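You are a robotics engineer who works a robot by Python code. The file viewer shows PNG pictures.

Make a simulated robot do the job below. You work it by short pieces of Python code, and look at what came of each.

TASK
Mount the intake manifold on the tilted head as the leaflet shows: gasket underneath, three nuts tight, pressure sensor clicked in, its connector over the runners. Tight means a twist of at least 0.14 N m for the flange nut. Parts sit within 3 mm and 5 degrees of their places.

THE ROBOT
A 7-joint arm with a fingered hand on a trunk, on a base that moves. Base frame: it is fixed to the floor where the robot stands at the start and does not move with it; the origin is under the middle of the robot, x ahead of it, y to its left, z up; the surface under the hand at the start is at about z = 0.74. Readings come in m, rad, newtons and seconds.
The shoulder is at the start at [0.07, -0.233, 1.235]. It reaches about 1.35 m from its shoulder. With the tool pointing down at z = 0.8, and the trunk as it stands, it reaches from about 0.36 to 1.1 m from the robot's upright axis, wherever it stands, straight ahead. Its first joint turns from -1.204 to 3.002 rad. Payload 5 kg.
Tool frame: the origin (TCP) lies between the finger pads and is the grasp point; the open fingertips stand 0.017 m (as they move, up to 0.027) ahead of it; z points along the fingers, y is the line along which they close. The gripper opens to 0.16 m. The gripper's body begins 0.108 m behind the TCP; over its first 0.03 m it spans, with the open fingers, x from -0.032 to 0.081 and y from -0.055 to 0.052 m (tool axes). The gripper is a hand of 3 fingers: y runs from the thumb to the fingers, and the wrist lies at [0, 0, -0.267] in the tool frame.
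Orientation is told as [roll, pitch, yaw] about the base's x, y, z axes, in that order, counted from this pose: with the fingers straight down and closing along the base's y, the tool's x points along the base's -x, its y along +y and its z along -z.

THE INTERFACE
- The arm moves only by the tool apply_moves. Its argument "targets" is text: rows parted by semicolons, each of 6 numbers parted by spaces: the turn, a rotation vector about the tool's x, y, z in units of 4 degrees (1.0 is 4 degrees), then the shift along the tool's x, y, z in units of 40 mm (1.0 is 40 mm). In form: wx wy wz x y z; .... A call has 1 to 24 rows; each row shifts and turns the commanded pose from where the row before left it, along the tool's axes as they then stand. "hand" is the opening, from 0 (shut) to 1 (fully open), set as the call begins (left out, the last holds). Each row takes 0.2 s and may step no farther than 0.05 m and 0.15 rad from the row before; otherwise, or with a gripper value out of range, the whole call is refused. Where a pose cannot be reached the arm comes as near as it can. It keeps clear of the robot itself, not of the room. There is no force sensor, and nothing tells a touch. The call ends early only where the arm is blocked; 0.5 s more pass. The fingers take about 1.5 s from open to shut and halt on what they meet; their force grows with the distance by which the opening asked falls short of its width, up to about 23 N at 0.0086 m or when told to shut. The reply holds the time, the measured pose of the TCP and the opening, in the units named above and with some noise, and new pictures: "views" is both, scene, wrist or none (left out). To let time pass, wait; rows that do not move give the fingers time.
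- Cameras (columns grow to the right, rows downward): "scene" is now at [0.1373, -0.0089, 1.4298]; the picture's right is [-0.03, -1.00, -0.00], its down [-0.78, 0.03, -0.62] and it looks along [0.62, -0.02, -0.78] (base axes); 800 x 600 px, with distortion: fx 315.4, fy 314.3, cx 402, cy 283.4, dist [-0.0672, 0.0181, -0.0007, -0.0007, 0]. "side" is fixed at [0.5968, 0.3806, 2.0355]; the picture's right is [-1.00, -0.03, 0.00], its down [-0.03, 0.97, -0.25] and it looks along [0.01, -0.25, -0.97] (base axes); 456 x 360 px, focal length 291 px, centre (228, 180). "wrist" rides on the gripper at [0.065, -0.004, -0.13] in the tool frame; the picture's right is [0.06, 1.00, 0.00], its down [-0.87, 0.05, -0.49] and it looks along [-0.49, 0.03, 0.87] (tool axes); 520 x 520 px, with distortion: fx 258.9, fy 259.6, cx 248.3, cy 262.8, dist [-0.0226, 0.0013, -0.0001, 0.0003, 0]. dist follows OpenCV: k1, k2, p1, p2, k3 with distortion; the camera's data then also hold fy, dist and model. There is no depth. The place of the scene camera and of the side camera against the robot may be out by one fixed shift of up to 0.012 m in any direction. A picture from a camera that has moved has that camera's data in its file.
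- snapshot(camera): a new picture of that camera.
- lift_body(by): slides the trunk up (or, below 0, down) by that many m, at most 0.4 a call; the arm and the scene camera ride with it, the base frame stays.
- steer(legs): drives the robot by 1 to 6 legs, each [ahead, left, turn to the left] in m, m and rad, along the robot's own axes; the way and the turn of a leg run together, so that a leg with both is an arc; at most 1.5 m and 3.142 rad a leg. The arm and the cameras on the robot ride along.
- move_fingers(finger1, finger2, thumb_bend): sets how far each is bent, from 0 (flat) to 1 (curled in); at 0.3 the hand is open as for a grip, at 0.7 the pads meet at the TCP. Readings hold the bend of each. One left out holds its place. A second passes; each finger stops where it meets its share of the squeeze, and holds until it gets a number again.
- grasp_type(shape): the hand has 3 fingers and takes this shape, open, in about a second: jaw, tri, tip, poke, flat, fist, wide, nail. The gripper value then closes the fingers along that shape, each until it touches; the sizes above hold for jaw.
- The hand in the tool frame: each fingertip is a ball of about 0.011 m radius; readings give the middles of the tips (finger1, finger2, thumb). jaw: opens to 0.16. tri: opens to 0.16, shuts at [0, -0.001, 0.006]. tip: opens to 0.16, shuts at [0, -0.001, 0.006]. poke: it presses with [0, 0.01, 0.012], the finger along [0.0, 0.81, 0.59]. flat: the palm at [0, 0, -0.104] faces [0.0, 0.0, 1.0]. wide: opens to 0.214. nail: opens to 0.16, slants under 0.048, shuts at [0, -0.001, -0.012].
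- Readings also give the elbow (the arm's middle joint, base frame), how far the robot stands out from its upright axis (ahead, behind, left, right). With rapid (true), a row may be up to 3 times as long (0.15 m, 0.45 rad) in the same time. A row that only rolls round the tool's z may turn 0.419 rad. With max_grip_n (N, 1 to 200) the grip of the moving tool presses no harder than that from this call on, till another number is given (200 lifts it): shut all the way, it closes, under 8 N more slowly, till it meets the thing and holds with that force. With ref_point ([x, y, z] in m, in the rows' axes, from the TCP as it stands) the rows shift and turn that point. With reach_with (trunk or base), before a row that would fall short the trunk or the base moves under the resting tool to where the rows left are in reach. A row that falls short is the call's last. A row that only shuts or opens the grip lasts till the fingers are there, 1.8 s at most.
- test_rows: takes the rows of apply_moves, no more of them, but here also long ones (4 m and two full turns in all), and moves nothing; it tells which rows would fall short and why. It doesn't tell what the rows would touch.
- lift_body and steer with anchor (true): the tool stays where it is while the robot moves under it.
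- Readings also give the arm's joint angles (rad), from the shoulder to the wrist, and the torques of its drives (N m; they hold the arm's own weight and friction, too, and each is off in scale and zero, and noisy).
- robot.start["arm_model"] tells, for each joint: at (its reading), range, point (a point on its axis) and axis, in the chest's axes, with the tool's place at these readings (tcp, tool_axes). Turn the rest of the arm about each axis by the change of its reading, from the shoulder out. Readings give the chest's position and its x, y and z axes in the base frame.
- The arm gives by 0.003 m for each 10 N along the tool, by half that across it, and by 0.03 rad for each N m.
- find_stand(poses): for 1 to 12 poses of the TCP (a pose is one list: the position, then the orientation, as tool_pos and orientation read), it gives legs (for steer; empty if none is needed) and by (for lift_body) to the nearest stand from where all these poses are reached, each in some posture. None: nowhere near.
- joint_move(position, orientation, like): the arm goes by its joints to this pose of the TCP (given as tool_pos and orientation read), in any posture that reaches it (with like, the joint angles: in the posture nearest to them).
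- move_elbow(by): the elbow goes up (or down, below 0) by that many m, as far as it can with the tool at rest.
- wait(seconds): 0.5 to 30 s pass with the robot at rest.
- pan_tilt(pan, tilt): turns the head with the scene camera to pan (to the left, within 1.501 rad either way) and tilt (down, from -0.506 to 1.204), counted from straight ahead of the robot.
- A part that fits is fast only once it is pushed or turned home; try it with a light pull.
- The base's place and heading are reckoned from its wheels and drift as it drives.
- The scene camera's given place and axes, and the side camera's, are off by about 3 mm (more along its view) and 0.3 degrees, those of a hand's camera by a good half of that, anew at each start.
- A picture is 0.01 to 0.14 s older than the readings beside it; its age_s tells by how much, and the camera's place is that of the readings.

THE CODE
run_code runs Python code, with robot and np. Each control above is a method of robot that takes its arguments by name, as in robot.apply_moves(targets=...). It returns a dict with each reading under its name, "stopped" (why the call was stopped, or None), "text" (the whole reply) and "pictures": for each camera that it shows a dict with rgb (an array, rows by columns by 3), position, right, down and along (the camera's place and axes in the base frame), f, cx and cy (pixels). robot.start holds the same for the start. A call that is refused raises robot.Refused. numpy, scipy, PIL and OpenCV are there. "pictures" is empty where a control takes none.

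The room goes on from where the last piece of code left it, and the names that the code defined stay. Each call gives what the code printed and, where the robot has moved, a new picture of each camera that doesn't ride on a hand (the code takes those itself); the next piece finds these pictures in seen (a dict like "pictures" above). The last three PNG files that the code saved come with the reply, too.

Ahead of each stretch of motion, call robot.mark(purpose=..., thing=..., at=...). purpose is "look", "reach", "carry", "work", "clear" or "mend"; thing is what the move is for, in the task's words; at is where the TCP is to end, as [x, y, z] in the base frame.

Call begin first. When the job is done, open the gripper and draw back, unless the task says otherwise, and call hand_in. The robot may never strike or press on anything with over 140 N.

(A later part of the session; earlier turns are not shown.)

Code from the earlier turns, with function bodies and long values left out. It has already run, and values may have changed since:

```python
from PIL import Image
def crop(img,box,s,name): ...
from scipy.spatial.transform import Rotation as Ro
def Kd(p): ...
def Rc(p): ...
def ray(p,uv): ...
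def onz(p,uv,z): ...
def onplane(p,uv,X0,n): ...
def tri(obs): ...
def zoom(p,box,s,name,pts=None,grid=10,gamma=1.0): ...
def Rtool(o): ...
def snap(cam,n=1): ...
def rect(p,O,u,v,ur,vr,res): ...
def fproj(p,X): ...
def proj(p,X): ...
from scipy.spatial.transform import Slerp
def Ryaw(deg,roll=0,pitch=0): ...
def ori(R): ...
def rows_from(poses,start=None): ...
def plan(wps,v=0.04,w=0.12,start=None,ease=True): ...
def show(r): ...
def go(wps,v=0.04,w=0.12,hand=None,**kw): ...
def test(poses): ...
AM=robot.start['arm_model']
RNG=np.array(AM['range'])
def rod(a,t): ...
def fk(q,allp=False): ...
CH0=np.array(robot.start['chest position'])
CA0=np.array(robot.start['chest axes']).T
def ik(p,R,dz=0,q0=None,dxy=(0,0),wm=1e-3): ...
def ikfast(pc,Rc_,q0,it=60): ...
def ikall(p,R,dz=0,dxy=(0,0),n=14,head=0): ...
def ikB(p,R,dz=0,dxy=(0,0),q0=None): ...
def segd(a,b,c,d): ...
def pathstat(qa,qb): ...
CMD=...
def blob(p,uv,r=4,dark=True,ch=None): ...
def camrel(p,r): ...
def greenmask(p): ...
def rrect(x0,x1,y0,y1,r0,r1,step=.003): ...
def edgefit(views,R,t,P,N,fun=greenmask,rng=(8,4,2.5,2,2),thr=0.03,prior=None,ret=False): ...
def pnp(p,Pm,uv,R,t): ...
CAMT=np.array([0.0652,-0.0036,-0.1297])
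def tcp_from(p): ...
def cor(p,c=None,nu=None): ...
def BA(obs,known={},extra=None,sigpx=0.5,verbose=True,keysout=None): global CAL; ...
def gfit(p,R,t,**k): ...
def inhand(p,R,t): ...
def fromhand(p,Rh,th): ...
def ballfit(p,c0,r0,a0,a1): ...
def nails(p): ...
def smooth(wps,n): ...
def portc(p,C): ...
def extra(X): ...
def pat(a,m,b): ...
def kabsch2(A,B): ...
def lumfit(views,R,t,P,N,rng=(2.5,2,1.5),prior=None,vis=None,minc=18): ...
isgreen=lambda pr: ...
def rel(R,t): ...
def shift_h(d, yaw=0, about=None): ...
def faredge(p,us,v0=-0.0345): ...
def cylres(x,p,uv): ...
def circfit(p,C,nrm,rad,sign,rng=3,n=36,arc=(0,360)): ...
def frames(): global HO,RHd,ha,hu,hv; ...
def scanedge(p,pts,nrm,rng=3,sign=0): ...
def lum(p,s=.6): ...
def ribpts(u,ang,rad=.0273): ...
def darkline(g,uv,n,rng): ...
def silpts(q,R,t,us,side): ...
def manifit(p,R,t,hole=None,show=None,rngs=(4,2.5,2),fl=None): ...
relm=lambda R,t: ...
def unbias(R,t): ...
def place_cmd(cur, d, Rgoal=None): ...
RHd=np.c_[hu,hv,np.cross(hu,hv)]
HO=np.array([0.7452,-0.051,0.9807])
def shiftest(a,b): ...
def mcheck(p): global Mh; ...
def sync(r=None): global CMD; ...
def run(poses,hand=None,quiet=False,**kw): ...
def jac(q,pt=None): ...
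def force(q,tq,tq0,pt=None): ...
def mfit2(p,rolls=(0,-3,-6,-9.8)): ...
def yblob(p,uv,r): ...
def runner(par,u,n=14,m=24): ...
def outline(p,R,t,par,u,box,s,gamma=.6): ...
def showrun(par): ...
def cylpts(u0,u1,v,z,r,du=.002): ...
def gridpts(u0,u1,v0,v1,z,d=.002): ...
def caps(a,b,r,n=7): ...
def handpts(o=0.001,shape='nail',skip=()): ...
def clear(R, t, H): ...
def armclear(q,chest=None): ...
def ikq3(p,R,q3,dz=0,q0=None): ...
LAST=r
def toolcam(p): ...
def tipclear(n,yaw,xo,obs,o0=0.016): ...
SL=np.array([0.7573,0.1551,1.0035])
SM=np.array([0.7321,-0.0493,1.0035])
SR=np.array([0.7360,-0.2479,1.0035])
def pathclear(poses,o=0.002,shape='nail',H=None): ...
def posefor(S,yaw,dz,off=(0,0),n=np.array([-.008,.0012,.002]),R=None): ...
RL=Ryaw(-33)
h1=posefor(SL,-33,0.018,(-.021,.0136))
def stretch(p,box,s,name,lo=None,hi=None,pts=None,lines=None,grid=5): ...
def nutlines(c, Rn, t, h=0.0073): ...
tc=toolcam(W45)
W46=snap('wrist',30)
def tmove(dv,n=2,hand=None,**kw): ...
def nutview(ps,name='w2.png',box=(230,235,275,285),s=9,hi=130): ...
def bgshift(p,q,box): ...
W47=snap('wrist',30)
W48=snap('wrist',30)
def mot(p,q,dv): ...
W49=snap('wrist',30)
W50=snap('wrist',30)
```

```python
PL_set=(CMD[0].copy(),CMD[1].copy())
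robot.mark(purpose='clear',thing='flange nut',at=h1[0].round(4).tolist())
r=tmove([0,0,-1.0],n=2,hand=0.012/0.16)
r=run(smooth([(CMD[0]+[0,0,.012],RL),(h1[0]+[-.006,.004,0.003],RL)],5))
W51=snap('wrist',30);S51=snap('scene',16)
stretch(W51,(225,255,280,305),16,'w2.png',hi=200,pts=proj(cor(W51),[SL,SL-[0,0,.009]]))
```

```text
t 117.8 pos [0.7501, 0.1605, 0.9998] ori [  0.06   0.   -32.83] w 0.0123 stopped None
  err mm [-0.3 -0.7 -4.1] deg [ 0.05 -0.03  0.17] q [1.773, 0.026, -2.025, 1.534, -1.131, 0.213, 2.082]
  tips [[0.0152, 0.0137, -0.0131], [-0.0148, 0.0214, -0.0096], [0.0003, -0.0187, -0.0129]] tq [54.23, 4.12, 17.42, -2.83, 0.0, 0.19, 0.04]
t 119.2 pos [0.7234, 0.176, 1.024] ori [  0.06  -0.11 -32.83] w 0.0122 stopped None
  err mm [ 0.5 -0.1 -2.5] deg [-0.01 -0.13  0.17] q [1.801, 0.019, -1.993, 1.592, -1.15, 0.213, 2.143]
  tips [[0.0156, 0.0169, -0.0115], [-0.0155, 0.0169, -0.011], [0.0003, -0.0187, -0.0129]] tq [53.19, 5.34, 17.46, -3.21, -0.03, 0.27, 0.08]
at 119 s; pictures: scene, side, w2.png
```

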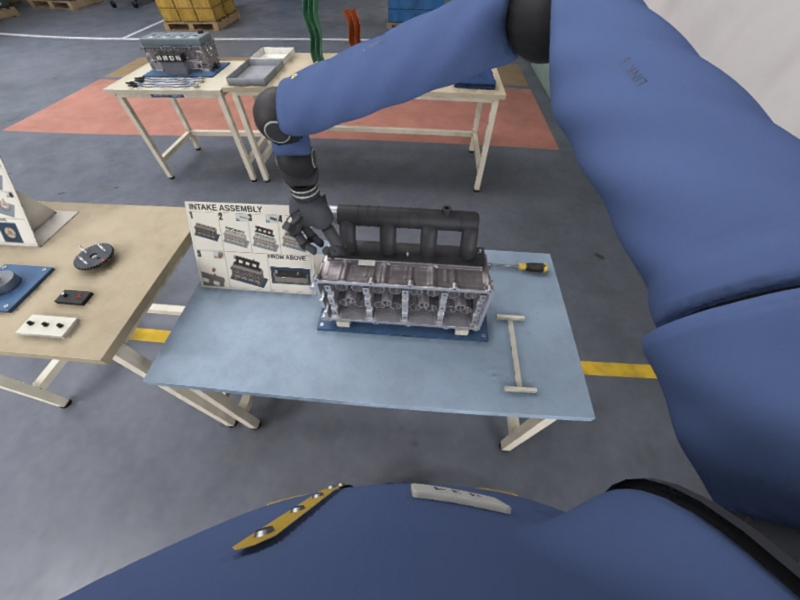

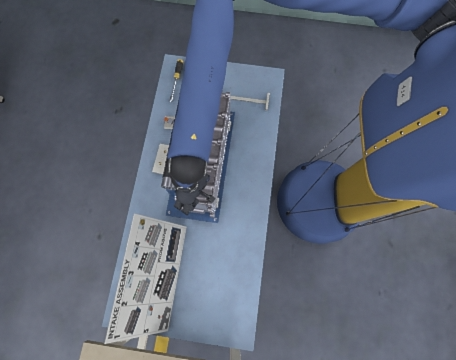

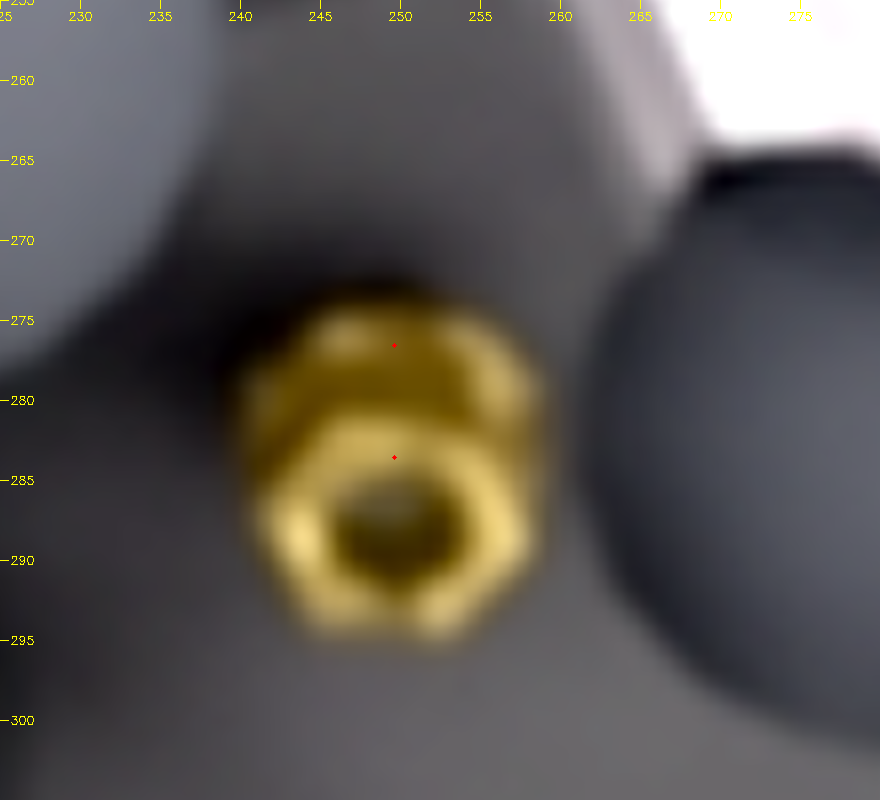

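```python
def nailpts(o,skip=()):
    N=[]
    for i,(x,sg,w) in enumerate(((.015,1,.0045),(-.015,1,.0045),(0,-1,.0055))):
        if i in skip: continue
        for dx in(-w,0,w):N.append([x+dx,sg*(o/2+.0058),-.0005,.001])
    return np.array(N)
def leanR(yaw,tilt,ax):
    # tilt about a tool-frame axis (ax deg from tool y toward -x... ), positive lowers tool -x side
    a=np.radians(ax);u=np.array([-np.sin(a),np.cos(a),0])
    return Ryaw(yaw)@Ro.from_rotvec(u*np.radians(tilt)).as_matrix()
def cl_at(S,R,nc,H,dz=.0011):
    t=S+[0,0,dz]-R@nc
    return clear(RHd.T@R,RHd.T@(t-HO),H)
print((leanR(180,40,0)).round(2))
res={}
for shape,nc,o,axs in(('nail',np.array([-.008,0,0.0]),.002,(0,15,30,45)),('jaw',np.array([-.0075,0,.0065]),.0065,(20,27,35))):
  for skip in((),(0,)):
    H=handpts(o,shape,skip)
    if shape=='nail':H=np.vstack([H,nailpts(o,skip)])
    for ax in axs:
        row=[]
        for tilt in(20,30,40,50,60):
            b=max((cl_at(SM,leanR(y,tilt,ax),nc,H)[0],y) for y in range(110,250,3));row.append((tilt,round(b[0]*1e3,1),b[1]))
        print(shape,skip,ax,row)
```

```text
[[ 0.77 -0.    0.64]
 [-0.   -1.   -0.  ]
 [ 0.64  0.   -0.77]]
nail () 0 [(20, np.float64(-10.1), 185), (30, np.float64(-10.2), 167), (40, np.float64(-7.4), 170), (50, np.float64(-3.3), 170), (60, np.float64(-0.6), 173)]
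nail () 15 [(20, np.float64(-9.9), 191), (30, np.float64(-8.9), 176), (40, np.float64(-5.0), 182), (50, np.float64(-1.2), 182), (60, np.float64(1.3), 185)]
nail () 30 [(20, np.float64(-10.8), 230), (30, np.float64(-6.0), 185), (40, np.float64(-0.4), 194), (50, np.float64(2.2), 200), (60, np.float64(1.1), 206)]
nail () 45 [(20, np.float64(-10.2), 197), (30, np.float64(-1.1), 200), (40, np.float64(0.7), 206), (50, np.float64(0.2), 215), (60, np.float64(-0.9), 227)]
nail (0,) 0 [(20, np.float64(-4.1), 185), (30, np.float64(-2.0), 182), (40, np.float64(1.4), 182), (50, np.float64(0.5), 176), (60, np.float64(-0.6), 176)]
nail (0,) 15 [(20, np.float64(-3.9), 188), (30, np.float64(-1.1), 188), (40, np.float64(1.1), 188), (50, np.float64(2.0), 188), (60, np.float64(1.3), 185)]
nail (0,) 30 [(20, np.float64(-3.7), 191), (30, np.float64(-1.3), 194), (40, np.float64(1.5), 194), (50, np.float64(2.2), 200), (60, np.float64(1.1), 206)]
nail (0,) 45 [(20, np.float64(-3.5), 194), (30, np.float64(-0.1), 197), (40, np.float64(0.7), 206), (50, np.float64(0.2), 215), (60, np.float64(-0.9), 227)]
jaw () 20 [(20, np.float64(-8.1), 173), (30, np.float64(-2.9), 176), (40, np.float64(-1.1), 197), (50, np.float64(-1.6), 188), (60, np.float64(-2.0), 188)]
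jaw () 27 [(20, np.float64(-7.2), 176), (30, np.float64(-1.3), 182), (40, np.float64(-1.0), 203), (50, np.float64(-1.2), 203), (60, np.float64(-1.4), 188)]
jaw () 35 [(20, np.float64(-5.6), 197), (30, np.float64(-2.0), 191), (40, np.float64(-2.5), 191), (50, np.float64(-3.0), 206), (60, np.float64(-3.4), 206)]
jaw (0,) 20 [(20, np.float64(-0.1), 188), (30, np.float64(-0.6), 191), (40, np.float64(-1.1), 197), (50, np.float64(-1.6), 188), (60, np.float64(-2.0), 188)]
jaw (0,) 27 [(20, np.float64(-0.7), 191), (30, np.float64(-0.8), 197), (40, np.float64(-1.0), 203), (50, np.float64(-1.2), 203), (60, np.float64(-1.4), 188)]
jaw (0,) 35 [(20, np.float64(-1.5), 191), (30, np.float64(-2.0), 191), (40, np.float64(-2.5), 191), (50, np.float64(-3.0), 206), (60, np.float64(-3.4), 206)]
at 119 s; pictures: none, as the robot has not moved
```

```python
print(RNG.round(2).tolist())
def parts(S,R,nc,o,dz=.0011,off=(0,0,0)):
    out=[];t=S+[0,0,dz]+np.array(off)-R@nc
    for i in range(3):
        sk=tuple(j for j in range(3) if j!=i)
        H=np.vstack([handpts(o,'nail',sk),nailpts(o,sk)]);d,k=clear(RHd.T@R,RHd.T@(t-HO),H)
        out.append((round(float(d)*1e3,1),(H[k,:3]*1e3).round().astype(int).tolist()))
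    return out
nc=np.array([-.008,0,0.])
for tilt,ax,yaw in((45,25,192),(45,30,195),(50,25,192),(50,30,198),(55,25,192),(55,30,201),(45,35,200),(50,35,203)):
    R=leanR(yaw,tilt,ax);print('M',tilt,ax,yaw,parts(SM,R,nc,.002),[p[0] for p in parts(SM,R,nc,.006)])
for yaw in range(120,200,10):
    R=leanR(yaw,50,28);t=SL+[0,0,.001]-R@nc
    q,e,m,pts=ikB(t,R,.2,q0=np.array(LAST['joint angles']))
    print('L',yaw,[p[0] for p in parts(SL,R,nc,.002)],[p[0] for p in parts(SL,R,nc,.012)],q.round(2),round(e,4),round(m,2))
R=leanR(196,50,28);print(ikB(SM-R@nc,R,.2,q0=np.array(LAST['joint angles']))[:3])
```

```text
[[-1.15, 2.97], [-0.4, 2.57], [-2.57, 2.57], [0.03, 2.51], [-1.47, 1.47], [-2.01, 2.01], [-3.0, 3.0]]
M 45 25 192 [(0.2, [15, 39, -26]), (3.6, [-15, 35, -20]), (1.9, [0, -36, -20])] [-1.3, 2.5, 1.6]
M 45 30 195 [(2.3, [15, 39, -26]), (3.5, [-15, 35, -20]), (2.6, [0, -36, -20])] [0.9, 2.3, 2.4]
M 50 25 192 [(2.5, [15, 35, -20]), (3.3, [-20, 7, 0]), (2.4, [0, -36, -20])] [0.9, 3.9, 2.1]
M 50 30 198 [(4.6, [15, 39, -26]), (3.4, [-15, 35, -20]), (1.7, [0, -36, -20])] [3.0, 2.2, 1.1]
M 55 25 192 [(4.9, [15, 35, -20]), (2.9, [-20, 7, 0]), (1.7, [0, -36, -20])] [3.5, 3.6, 1.1]
M 55 30 201 [(6.4, [15, 35, -20]), (3.1, [-15, 35, -20]), (0.8, [0, -36, -20])] [4.9, 2.0, 0.3]
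M 45 35 200 [(4.4, [15, 39, -26]), (2.4, [-15, 35, -20]), (1.5, [0, -36, -20])] [3.1, 1.2, 0.9]
M 50 35 203 [(6.8, [15, 39, -26]), (2.6, [-15, 35, -20]), (0.4, [0, -36, -20])] [5.6, 1.4, -0.1]
L 120 [9.6, 3.8, 6.2] [8.6, 5.6, 5.0] [ 1.72 -0.4  -2.57  0.89 -1.47  0.63 -0.93] 0.1554 0.0
L 130 [11.3, 3.8, 6.8] [9.0, 5.5, 5.5] [ 1.78 -0.4  -2.57  1.06 -1.47  0.49 -0.89] 0.1532 0.0
L 140 [11.1, 3.8, 7.0] [9.7, 5.5, 6.2] [ 1.8  -0.4  -2.47  1.18 -1.47  0.3  -0.91] 0.1193 0.0
L 150 [9.8, 3.9, 7.3] [8.4, 5.6, 6.5] [ 1.82 -0.4  -2.4   1.3  -1.47  0.14 -0.94] 0.0845 0.0
L 160 [6.2, 3.8, 7.5] [5.6, 5.5, 6.5] [ 1.83 -0.4  -2.35  1.41 -1.47 -0.02 -0.97] 0.051 0.0
L 170 [3.1, 3.9, 7.6] [1.5, 5.5, 6.5] [ 1.84 -0.4  -2.31  1.53 -1.47 -0.18 -1.03] 0.0168 0.0
L 180 [0.3, 3.7, 7.5] [-2.1, 5.5, 6.5] [ 1.87 -0.39 -2.31  1.64 -1.41 -0.3  -1.09] 0.0 0.01
L 190 [-1.7, 3.0, 7.3] [-5.1, 1.2, 6.5] [ 1.86 -0.32 -2.29  1.73 -1.37 -0.46 -1.19] 0.0 0.08
(array([ 1.9032, -0.0137, -2.422 ,  2.1124, -1.2881, -0.7742, -1.2085]), np.float64(3.0344633738895516e-16), np.float64(0.14365081068994767))
at 119 s; pictures: none, as the robot has not moved
```

```python
rng=np.random.default_rng(0)
def ikall(p,R,dz,n=25,dxy=(0,0)):
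    pc=CA0.T@(np.array(p)-[dxy[0],dxy[1],0]-CH0-[0,0,dz]);Rc_=CA0.T@R;out=[]
    for i in range(n):
        q0=rng.uniform(RNG[:,0],RNG[:,1]) if i else np.array(LAST['joint angles'])
        q,e=ikfast(pc,Rc_,q0)
        if e<1e-3: out.append((np.minimum(q-RNG[:,0],RNG[:,1]-q).min(),q))
    out.sort(key=lambda a:-a[0]);return out
for yaw in(137,155,170):
    R=leanR(yaw,50,28);t=SL+[0,0,.001]-R@nc
    for dz in(0,.2,.31):
        o=ikall(t,R,dz);print(yaw,dz,len(o),[(round(float(m),2),q.round(2).tolist()) for m,q in o[:1]])
```

```text
137 0 0 []
137 0.2 0 []
137 0.31 0 []
155 0 0 []
155 0.2 0 []
155 0.31 0 []
170 0 0 []
170 0.2 0 []
170 0.31 0 []
at 119 s; pictures: none, as the robot has not moved
```

```python
qn=np.array(LAST['joint angles'])
def HH(o): return np.vstack([handpts(o,'nail'),nailpts(o)])
H2,H9=HH(.002),HH(.009)
print('b')
for tilt,ax in((45,30),(50,22),(50,28),(50,34),(55,22),(55,28),(60,22)):
    bM=max((cl_at(SM,leanR(y,tilt,ax),nc,H2)[0],y) for y in range(170,220,2))
    row=[]
    for y in range(170,200,5):
        R=leanR(y,tilt,ax);q,e,m,_=ikB(SL-R@nc,R,.2,q0=qn)
        row.append((y,round(float(cl_at(SL,R,nc,H9)[0])*1e3,1),round(float(m if e<1e-3 else -e),2)))
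    print(tilt,ax,round(bM[0]*1e3,1),bM[1],row)
print('a')
na=np.array([.008,0,0.])
for tilt,ax in((45,30),(50,22),(50,28),(55,22)):
    bM=max((cl_at(SM,leanR(y,-tilt,-ax),na,H2)[0],y) for y in range(-60,10,2))
    row=[]
    for y in range(-60,-10,5):
        R=leanR(y,-tilt,-ax);q,e,m,_=ikB(SL-R@na,R,.2,q0=qn)
        row.append((y,round(float(cl_at(SL,R,na,H9)[0])*1e3,1),round(float(m if e<1e-3 else -e),2)))
    print(tilt,ax,round(bM[0]*1e3,1),bM[1],row)
print([j['range'] for j in AM['joints']] if 'joints' in AM else AM.keys())
```

```text
b
45 30 2.2 196 [(170, -1.4, 0.0), (175, -2.9, 0.03), (180, -4.3, 0.05), (185, -5.3, 0.09), (190, -6.1, 0.12), (195, -6.6, 0.16)]
50 22 1.3 190 [(170, 0.0, -0.0), (175, -2.1, 0.02), (180, -3.9, 0.05), (185, -5.8, 0.09), (190, -7.1, 0.13), (195, -8.3, 0.16)]
50 28 2.6 198 [(170, 1.9, -0.02), (175, 0.1, -0.01), (180, -1.5, 0.01), (185, -2.9, 0.04), (190, -4.2, 0.08), (195, -5.0, 0.12)]
50 34 1.2 204 [(170, 3.5, -0.04), (175, 2.0, -0.02), (180, 0.7, -0.01), (185, -0.3, 0.0), (190, -1.2, 0.03), (195, -1.9, 0.07)]
55 22 2.5 192 [(170, 3.6, -0.03), (175, 1.4, -0.02), (180, -0.7, -0.0), (185, -2.6, 0.03), (190, -4.4, 0.07), (195, -5.9, 0.1)]
55 28 1.6 200 [(170, 4.7, -0.06), (175, 3.8, -0.04), (180, 2.0, -0.02), (185, 0.4, -0.0), (190, -1.0, 0.02), (195, -2.3, 0.06)]
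60 22 2.1 198 [(170, 3.2, -0.07), (175, 3.1, -0.06), (180, 2.6, -0.04), (185, 0.5, -0.02), (190, -1.5, 0.0), (195, -3.3, 0.04)]
a
45 30 1.9 -28 [(-60, 3.0, -0.01), (-55, 4.9, 0.03), (-50, 5.3, 0.1), (-45, 5.0, 0.14), (-40, 4.3, 0.16), (-35, 2.8, 0.19), (-30, 0.2, 0.22), (-25, -3.0, 0.26), (-20, -6.9, 0.31), (-15, -10.8, 0.37)]
50 22 1.1 -22 [(-60, 4.4, -0.01), (-55, 4.6, 0.0), (-50, 4.6, 0.03), (-45, 4.6, 0.06), (-40, 4.6, 0.08), (-35, 4.4, 0.11), (-30, 2.7, 0.13), (-25, -0.2, 0.17), (-20, -4.0, 0.2), (-15, -7.8, 0.25)]
50 28 2.6 -30 [(-60, 5.5, -0.02), (-55, 5.1, -0.01), (-50, 4.8, 0.02), (-45, 4.5, 0.08), (-40, 3.9, 0.11), (-35, 2.2, 0.13), (-30, 1.0, 0.17), (-25, -2.2, 0.21), (-20, -6.0, 0.25), (-15, -9.8, 0.32)]
55 22 2.5 -24 [(-60, 4.0, -0.04), (-55, 4.1, -0.03), (-50, 4.1, -0.02), (-45, 4.2, 0.0), (-40, 4.2, 0.03), (-35, 4.0, 0.06), (-30, 2.9, 0.08), (-25, 0.2, 0.11), (-20, -3.6, 0.15), (-15, -7.5, 0.2)]
dict_keys(['at', 'range', 'point', 'axis', 'slides', 'tcp', 'tool_axes'])
at 119 s; pictures: none, as the robot has not moved
```

```python
TILT,AXS=50,28
PA=np.array([.008,.0011,.0003])
RaL=leanR(-41,-TILT,-AXS);RaM=leanR(-30,-TILT,-AXS)
tA=SL+[0,0,.0017]-RaL@PA
print(RaL.round(2),tA)
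hov=tA-RaL[:,2]*0.022+[0,0,.004]
P=smooth([(hov+[-.006,.002,.006],Slerp([0,1],Ro.from_matrix([CMD[1],RaL]))(.7).as_matrix()),(hov,RaL)],9)
H12=HH(.012)
print(pathclear(P,H=H12));print(pathclear([(tA-RaL[:,2]*s,RaL) for s in(.02,.015,.01,.005,0)],H=H12))
test(P+[(tA,RaL)])
for R,S in((RaL,SL),(RaM,SM)):
    t=S+[0,0,.0017]-R@PA
    print('cam',(RHd.T@(t+R@CAMT-S)*1e3).round(),[proj(tc,R.T@(s-t)).round() for s in(SL,SM,SR)])
    q,e,m,pts=ikB(t,R,.2,q0=qn);print(q.round(2),pts[3:].round(2).tolist())
```

```text
[[-0.45  0.49  0.75]
 [ 0.59  0.79 -0.17]
 [-0.68  0.36 -0.64]] [0.7601 0.1496 1.0104]
[33, 31, 25, 21, 19, 19, 20, 21, 21]
[19, 16, 12, 8, 4]
every row is in reach
fingertips at the last pose, as now bent (base frame): [[0.753, 0.172, 1.011], [0.768, 0.155, 1.031], [0.742, 0.137, 1.009]]
cam [-38. 130. -45.] [array([251., 232.]), array([ 26., 337.]), array([-46., 380.])]
[ 1.84 -0.26 -2.26  1.79 -1.36 -0.56  2.86] [[0.59, -0.06, 1.56], [0.53, 0.24, 1.26], [0.56, 0.2, 1.18], [0.6, 0.19, 1.15]]
cam [-12. 135. -45.] [array([649.,  78.]), array([251., 232.]), array([ 17., 336.])]
[ 1.8   0.23 -2.28  2.17 -1.26 -0.97  2.54] [[0.61, -0.33, 1.54], [0.54, -0.01, 1.27], [0.53, -0.05, 1.18], [0.57, -0.05, 1.15]]
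at 119 s; pictures: scene, side
```

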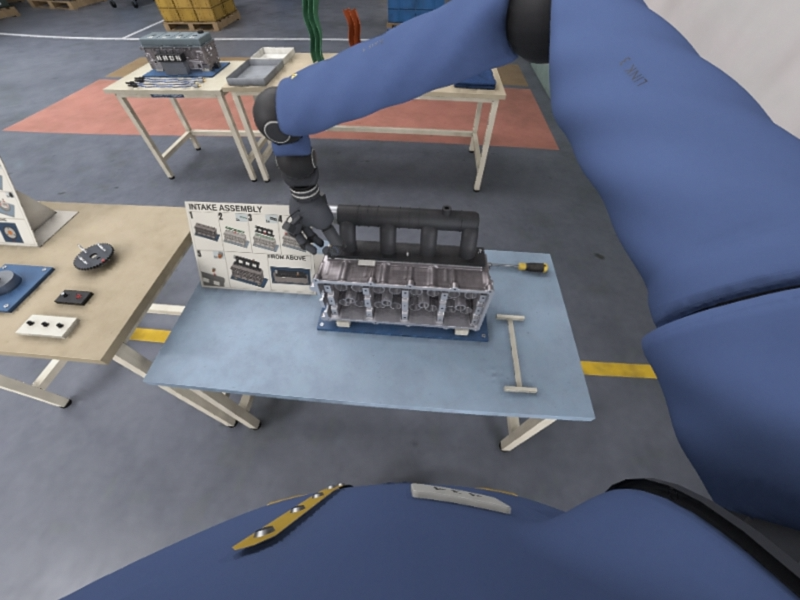

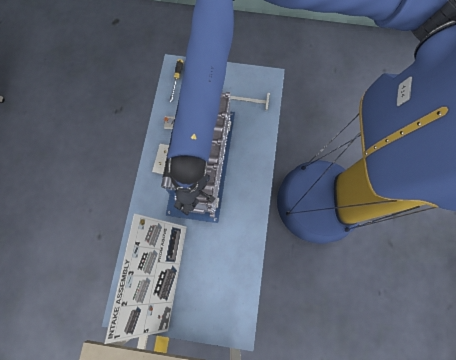

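```python
robot.mark(purpose='reach',thing='flange nut',at=tA.round(4).tolist())
r=run(P,hand=0.012/0.16)
W52=snap('wrist',30);c=cor(W52)
zoom(W52,(0,0,520,520),2,'w.png',pts=proj(c,[SL,SM,SR]),grid=40,gamma=.6)
stretch(W52,(215,190,285,260),14,'w2.png',hi=160,pts=proj(c,[SL,SL-[0,0,.009]]))
```

```text
t 121.9 pos [0.7443, 0.1534, 1.0262] ori [ 29.22 -42.63 -52.48] w 0.0122 stopped None
  err mm [ 0.6  0.  -2.3] deg [-0.06 -0.04  0.11] q [1.868, -0.272, -2.236, 1.836, -1.407, -0.546, 2.913]
  tips [[0.0156, 0.0169, -0.0115], [-0.0155, 0.0169, -0.011], [0.0003, -0.0187, -0.0129]] tq [44.89, 8.93, 11.95, -2.29, -1.84, -0.76, 0.0]
at 122 s; pictures: scene, side, w.png, w2.png
```

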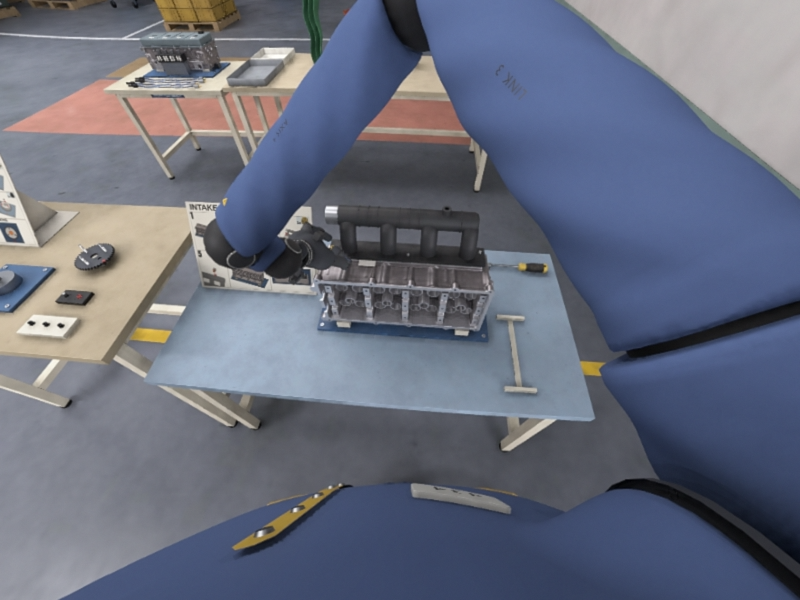

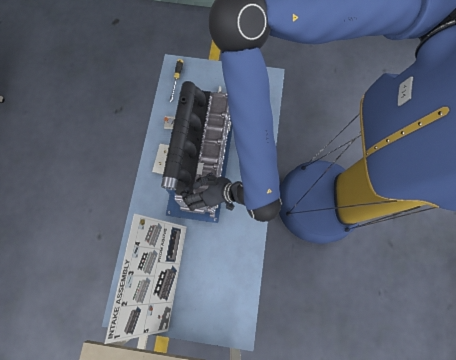

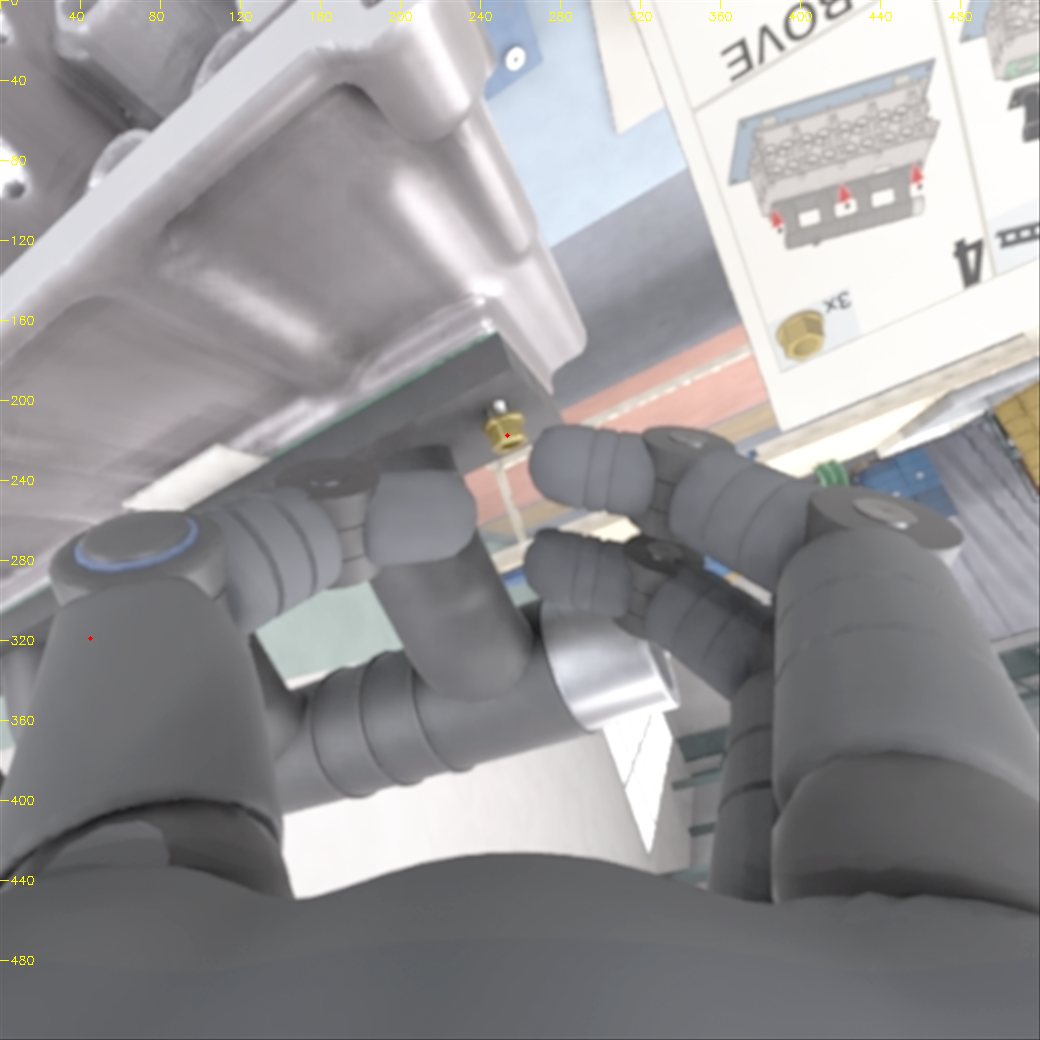

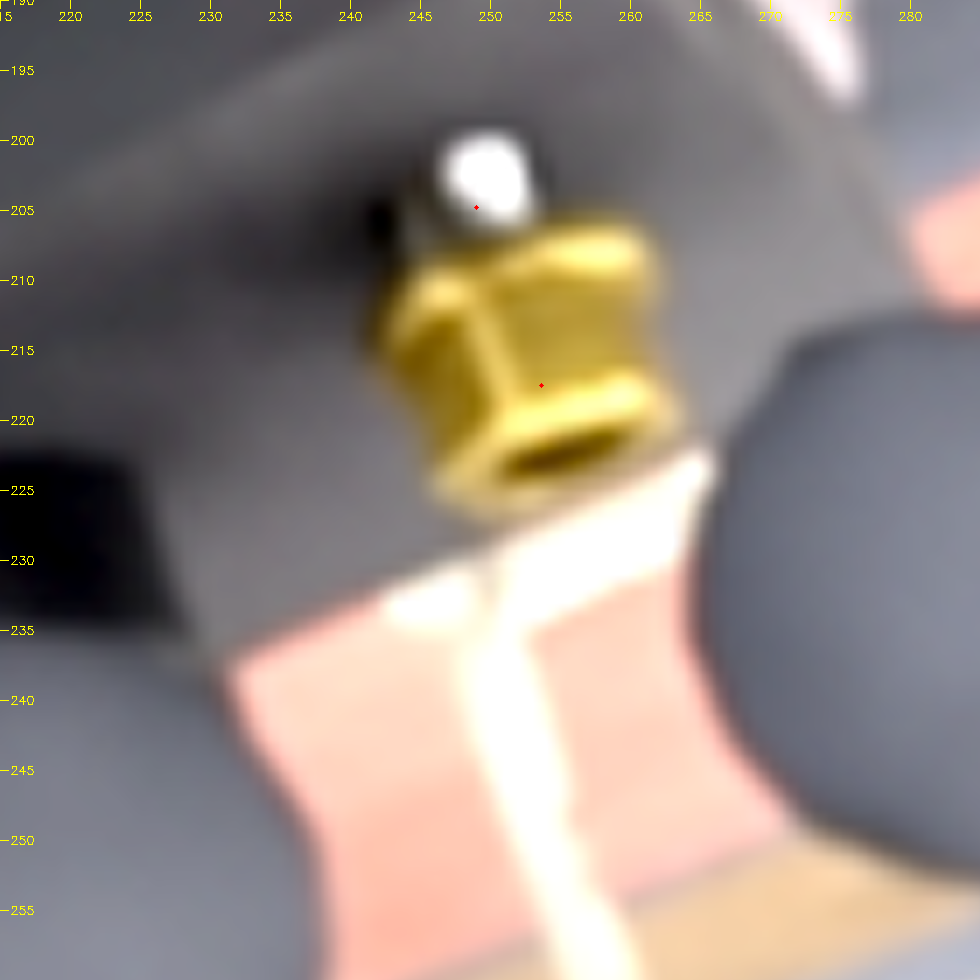

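```python
def onaxis(c,uv,S):
    v=ray(c,np.array(uv,float)).ravel();p=c['position'];s=((S-p)[:2]@v[:2])/(v[:2]@v[:2]);return p+s*v
uvn=[253.6,217.0]  # a little above the nut's middle
Pw=onaxis(c,uvn,SL);tp,Rt=tcp_from(W52);n1=Rt.T@(Pw-tp);print(Pw,Pw-SL,n1*1e3)
tpr=np.array(LAST['tool_pos']);c2=dict(c);c2['position']=c['position']+tpr-tp
Pw2=onaxis(c2,uvn,SL);n2=Rt.T@(Pw2-tpr);print(Pw2-SL,n2*1e3)
nT=(n1+n2)/2
NcL=CMD[0]+CMD[1]@nT;tA2=NcL-RaL@PA;print(tA2-tA)
r=run(smooth([(tA2,RaL)],5))
W53=snap('wrist',30)
stretch(W53,(215,200,290,275),14,'w2.png',hi=160,pts=proj(tc,[PA]))
```

```text
[0.7573 0.1552 1.0032] [ 0.      0.0001 -0.0003] [10.0166  2.3886 22.9504]
[0.0008 0.0021 0.002 ] [10.0176  2.3885 22.9473]
[0.0002 0.0021 0.0027]
t 123.2 pos [0.7613, 0.1503, 1.0097] ori [ 29.22 -42.63 -52.48] w 0.0122 stopped None
  err mm [ 1.  -1.4 -3.4] deg [-0.06 -0.04  0.11] q [1.841, -0.262, -2.257, 1.798, -1.377, -0.569, 2.871]
  tips [[0.0156, 0.0169, -0.0115], [-0.0155, 0.0169, -0.011], [0.0003, -0.0187, -0.0129]] tq [46.7, 8.23, 13.01, -1.94, -1.73, -0.84, 0.02]
at 123 s; pictures: scene, side, w2.png
```

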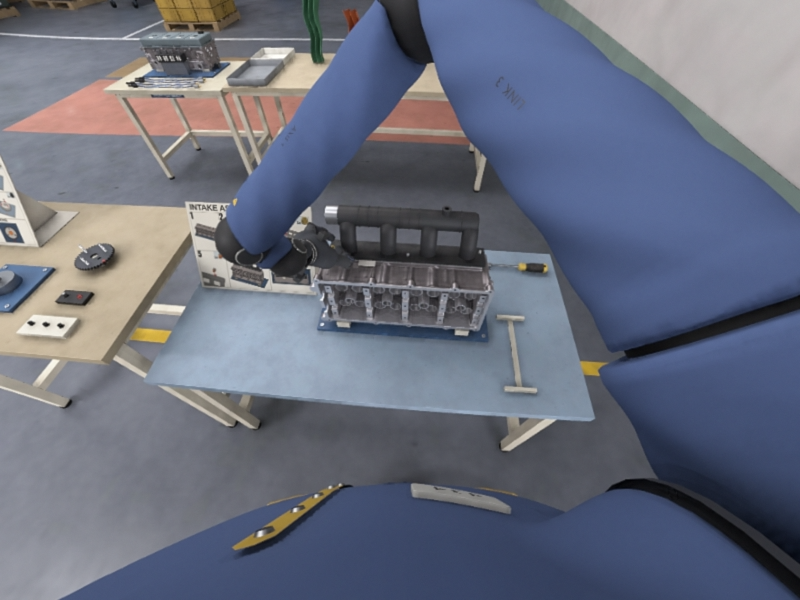

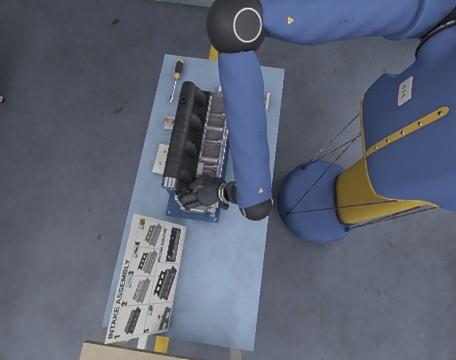

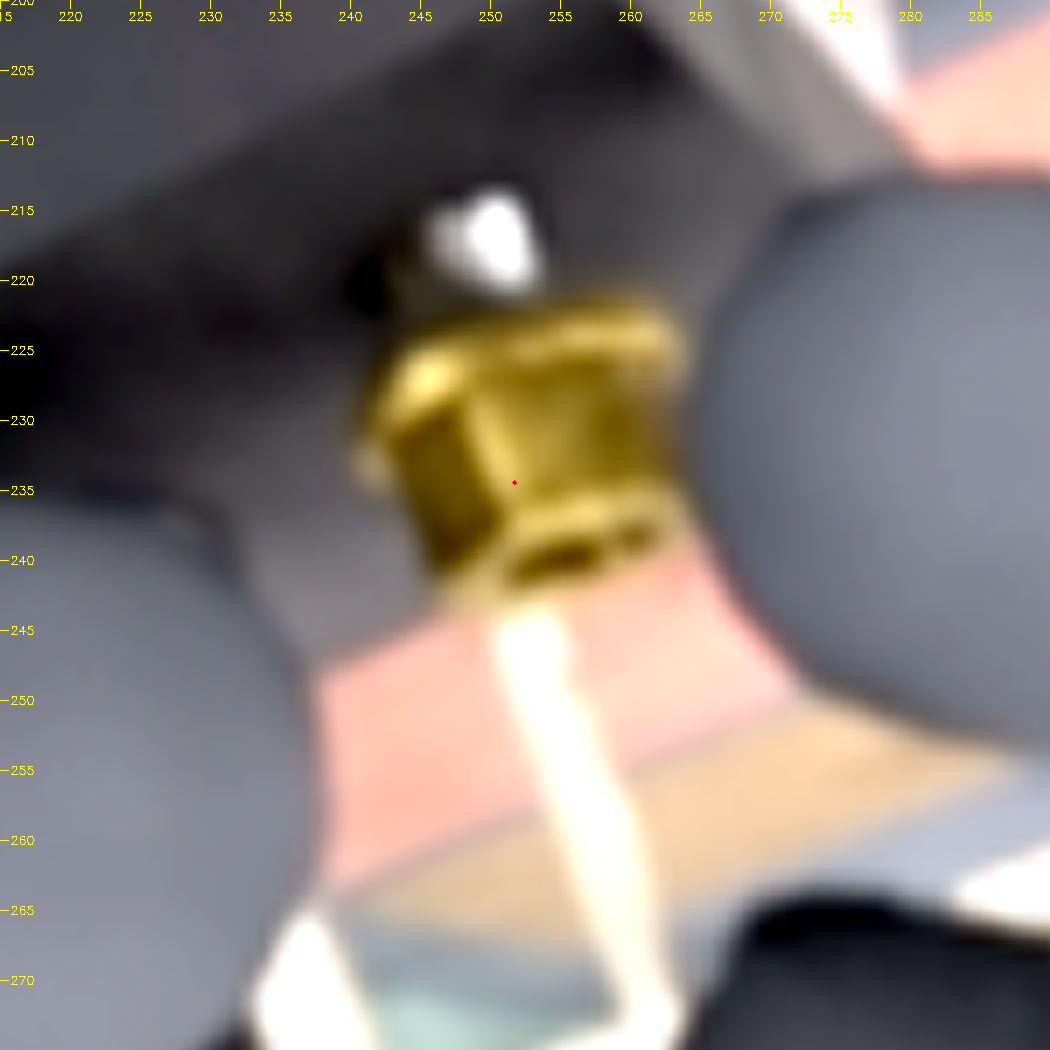

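```python
t=CMD[0]+RaL@np.array([0,.0006,0])+[0,0,-.0006]
r=run([(t,RaL),(t,RaL)],hand=0.0,max_grip_n=5)
W54=snap('wrist',30)
Image.fromarray(np.hstack([stretch(p,(228,205,278,255),12,None,hi=160) for p in(W53,W54)])).save('w2.png')
```

```text
t 124.7 pos [0.7628, 0.1512, 1.0095] ori [ 29.28 -42.4  -52.54] w 0.0008 stopped None
  err mm [ 2.2 -1.  -3.2] deg [0.15 0.07 0.09] q [1.841, -0.262, -2.257, 1.796, -1.377, -0.569, 2.869]
  tips [[0.0151, 0.012, -0.0104], [-0.0147, 0.0078, -0.0129], [0.0, -0.013, -0.0131]] tq [46.5, 7.62, 12.32, -2.7, -1.74, -0.65, 0.12]
at 125 s; pictures: scene, side, w2.png
```

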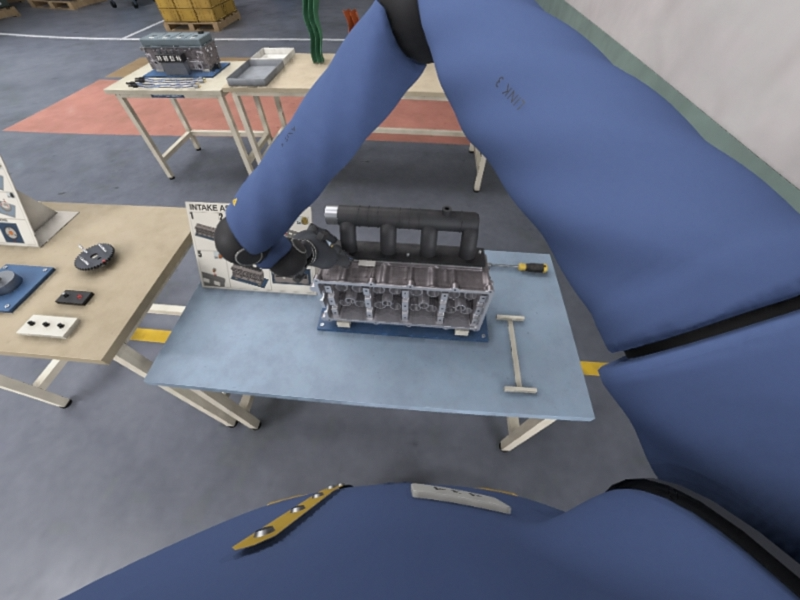

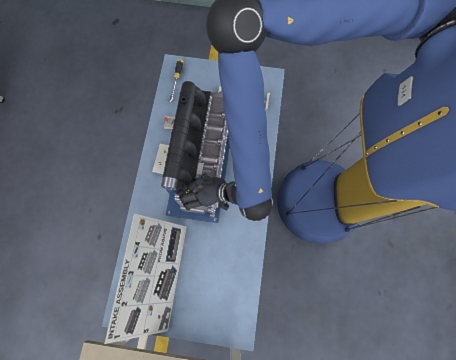

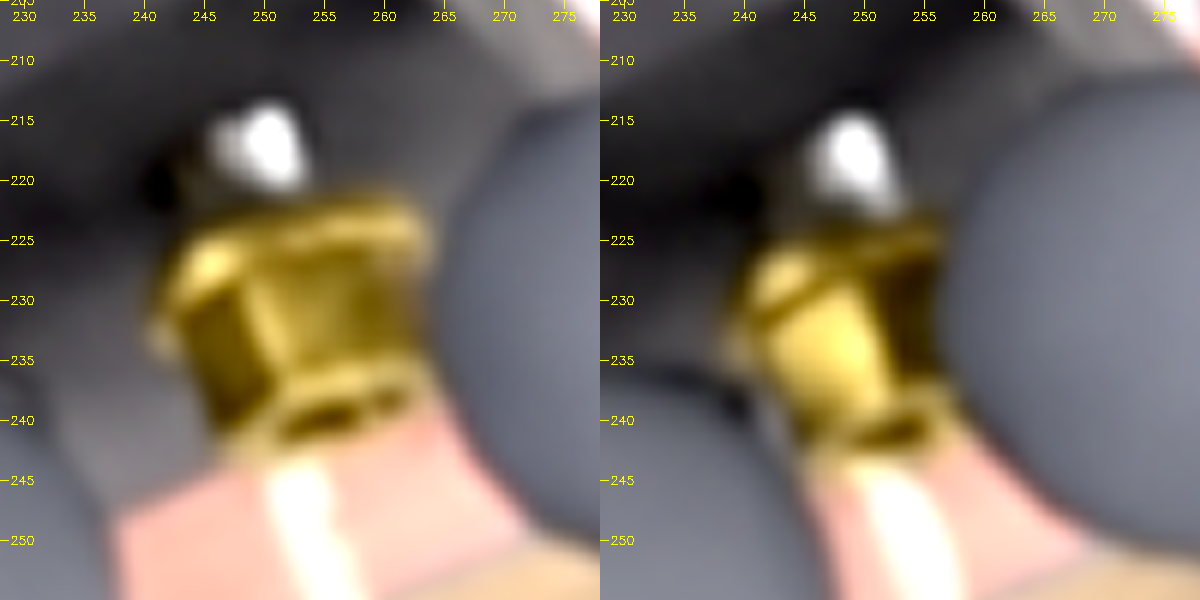

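```python
POSE_L=(CMD[0].copy(),CMD[1].copy());REP_L=np.array(LAST['tool_pos'])
robot.mark(purpose='carry',thing='flange nut',at=(SM+[0,0,.002]-RaM@PA).round(4).tolist())
r=run([(POSE_L[0]+[0,0,z],RaL) for z in(.002,.0045,.007)])
W55=snap('wrist',30)
Image.fromarray(np.hstack([stretch(p,(228,200,278,255),12,None,hi=160) for p in(W54,W55)])).save('w2.png')
```

```text
t 125.8 pos [0.7608, 0.151, 1.0172] ori [ 29.28 -42.4  -52.54] w 0.0 stopped None
  err mm [ 0.2 -1.2 -2.5] deg [0.15 0.07 0.09] q [1.85, -0.258, -2.248, 1.805, -1.382, -0.564, 2.871]
  tips [[0.0152, 0.0067, -0.0129], [-0.0151, 0.0073, -0.0129], [0.0002, -0.0096, -0.0152]] tq [45.81, 7.99, 12.33, -2.05, -1.78, -0.69, 0.03]
at 126 s; pictures: scene, side, w2.png
```

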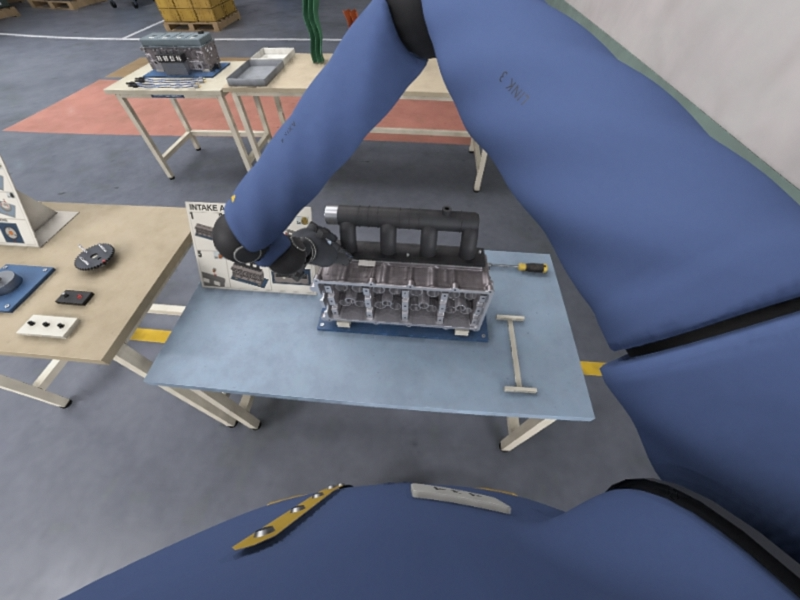

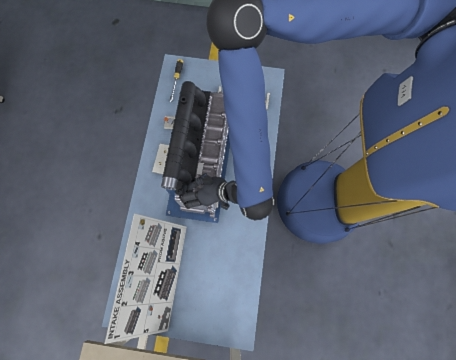

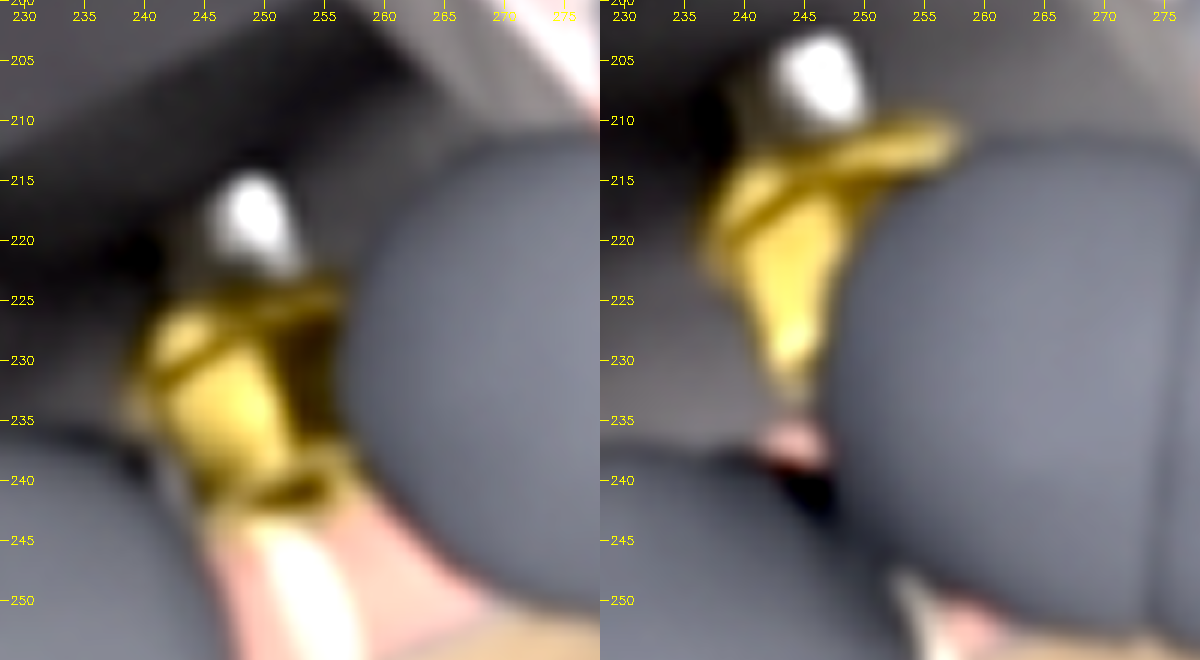

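```python
def nutl(c,Rn,t,h=.008,ph=0):
    a=np.linspace(0,2*np.pi,25);ci=np.c_[np.cos(a),np.sin(a),0*a];b=np.arange(6)*np.pi/3+np.radians(ph);he=np.c_[np.cos(b),np.sin(b),0*b]*.00577
    f=lambda P:proj(c,P@Rn.T+t)
    return [(f(ci*.0066),(255,0,0)),(f(ci*.0066+[0,0,.0015]),(255,0,0)),(f(he+[0,0,h]),(0,255,0)),(f(ci*.003+[0,0,h]),(0,255,0))]
ims=[];ims2=[]
for p,cmd in((W53,tA2),(W54,POSE_L[0]),(W55,POSE_L[0]+[0,0,.007])):
    tb=RaL.T@(NcL+[0,0,-.0046]-cmd)
    u=proj(tc,tb);print(u)
    box=(u[0]-18,u[1]-20,u[0]+20,u[1]+22)
    ims.append(stretch(p,box,11,None,hi=150));ims2.append(stretch(p,box,11,None,hi=150,lines=nutl(tc,RaL.T,tb,ph=57)))
Image.fromarray(np.vstack([np.hstack([i[:460,:415] for i in ims]),np.hstack([i[:460,:415] for i in ims2])])).save('w2.png')
```

```text
[249.0157 226.9229]
[248.2747 227.8354]
[244.2893 216.5741]
at 126 s; pictures: w2.png
```

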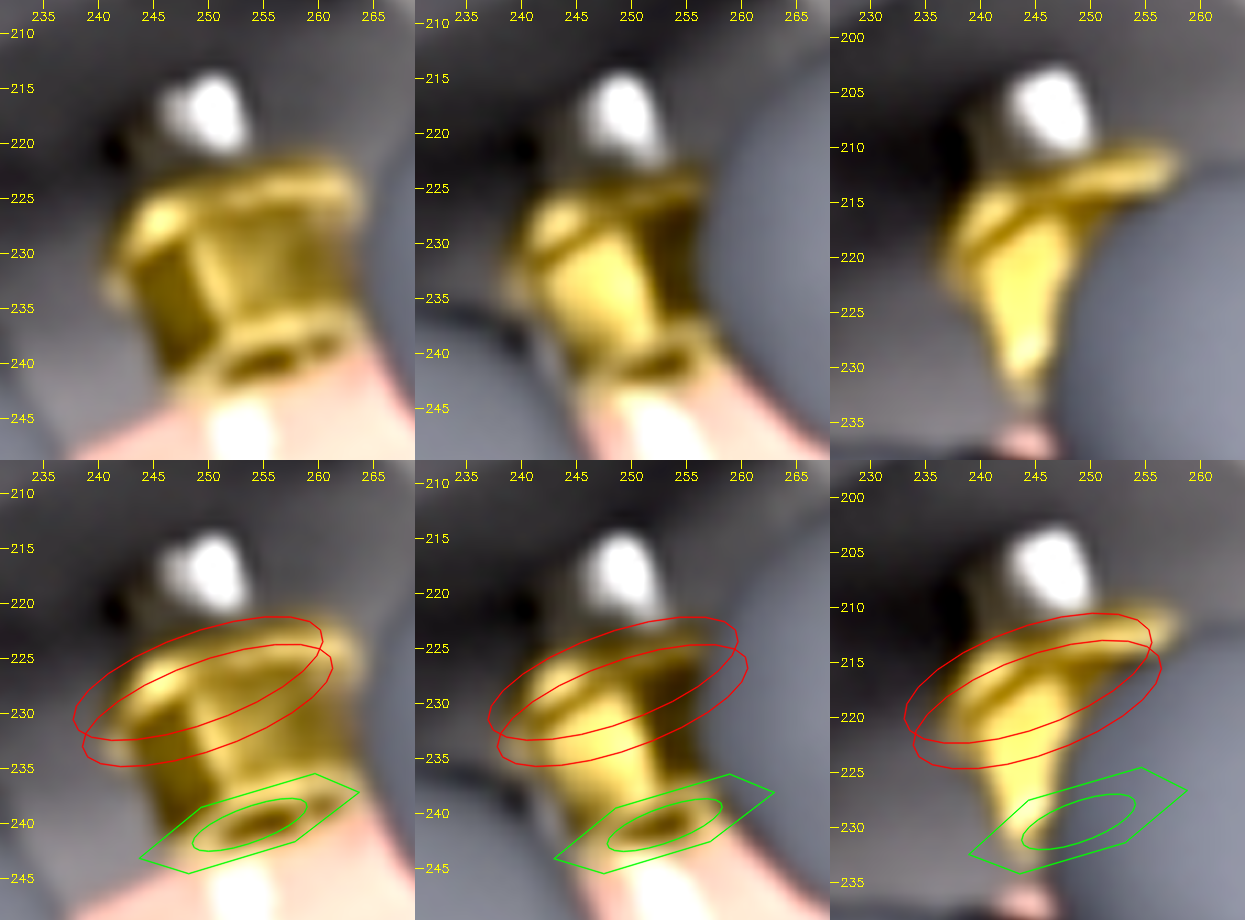

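```python
t=POSE_L[0]+[0,0,-.0015]+RaL@np.array([0,.0005,0])+np.array([.0005,0,0])
robot.mark(purpose='mend',thing='flange nut',at=t.round(4).tolist())
r=run([tuple(CMD),(t+[0,0,.006],RaL),(t+[0,0,.002],RaL),(t,RaL)],hand=0.010/0.16)
W56=snap('wrist',20)
r=run([(t,RaL)],hand=0.0,max_grip_n=5)
W57=snap('wrist',30)
Image.fromarray(np.hstack([stretch(p,(228,205,278,255),12,None,hi=160) for p in(W56,W57)])).save('w2.png')
```

```text
t 127.6 pos [0.7627, 0.1511, 1.0077] ori [ 29.28 -42.63 -52.48] w 0.0089 stopped None
  err mm [ 1.3 -1.5 -3.7] deg [-0.03 -0.07  0.15] q [1.836, -0.262, -2.255, 1.792, -1.381, -0.572, 2.868]
  tips [[0.0147, 0.0159, -0.0119], [-0.0155, 0.0148, -0.011], [-0.0005, -0.0175, -0.0126]] tq [46.19, 7.05, 13.32, -1.87, -1.31, -0.65, 0.2]
t 128.5 pos [0.7625, 0.1513, 1.0076] ori [ 29.22 -42.4  -52.43] w 0.0001 stopped None
  err mm [ 1.1 -1.3 -3.8] deg [0.13 0.1  0.17] q [1.836, -0.262, -2.255, 1.794, -1.379, -0.572, 2.868]
  tips [[0.0154, 0.0107, -0.0108], [-0.0153, 0.007, -0.0116], [0.0002, -0.0122, -0.0141]] tq [46.48, 7.43, 11.93, -2.28, -1.47, -0.82, 0.05]
at 128 s; pictures: scene, side, w2.png
```

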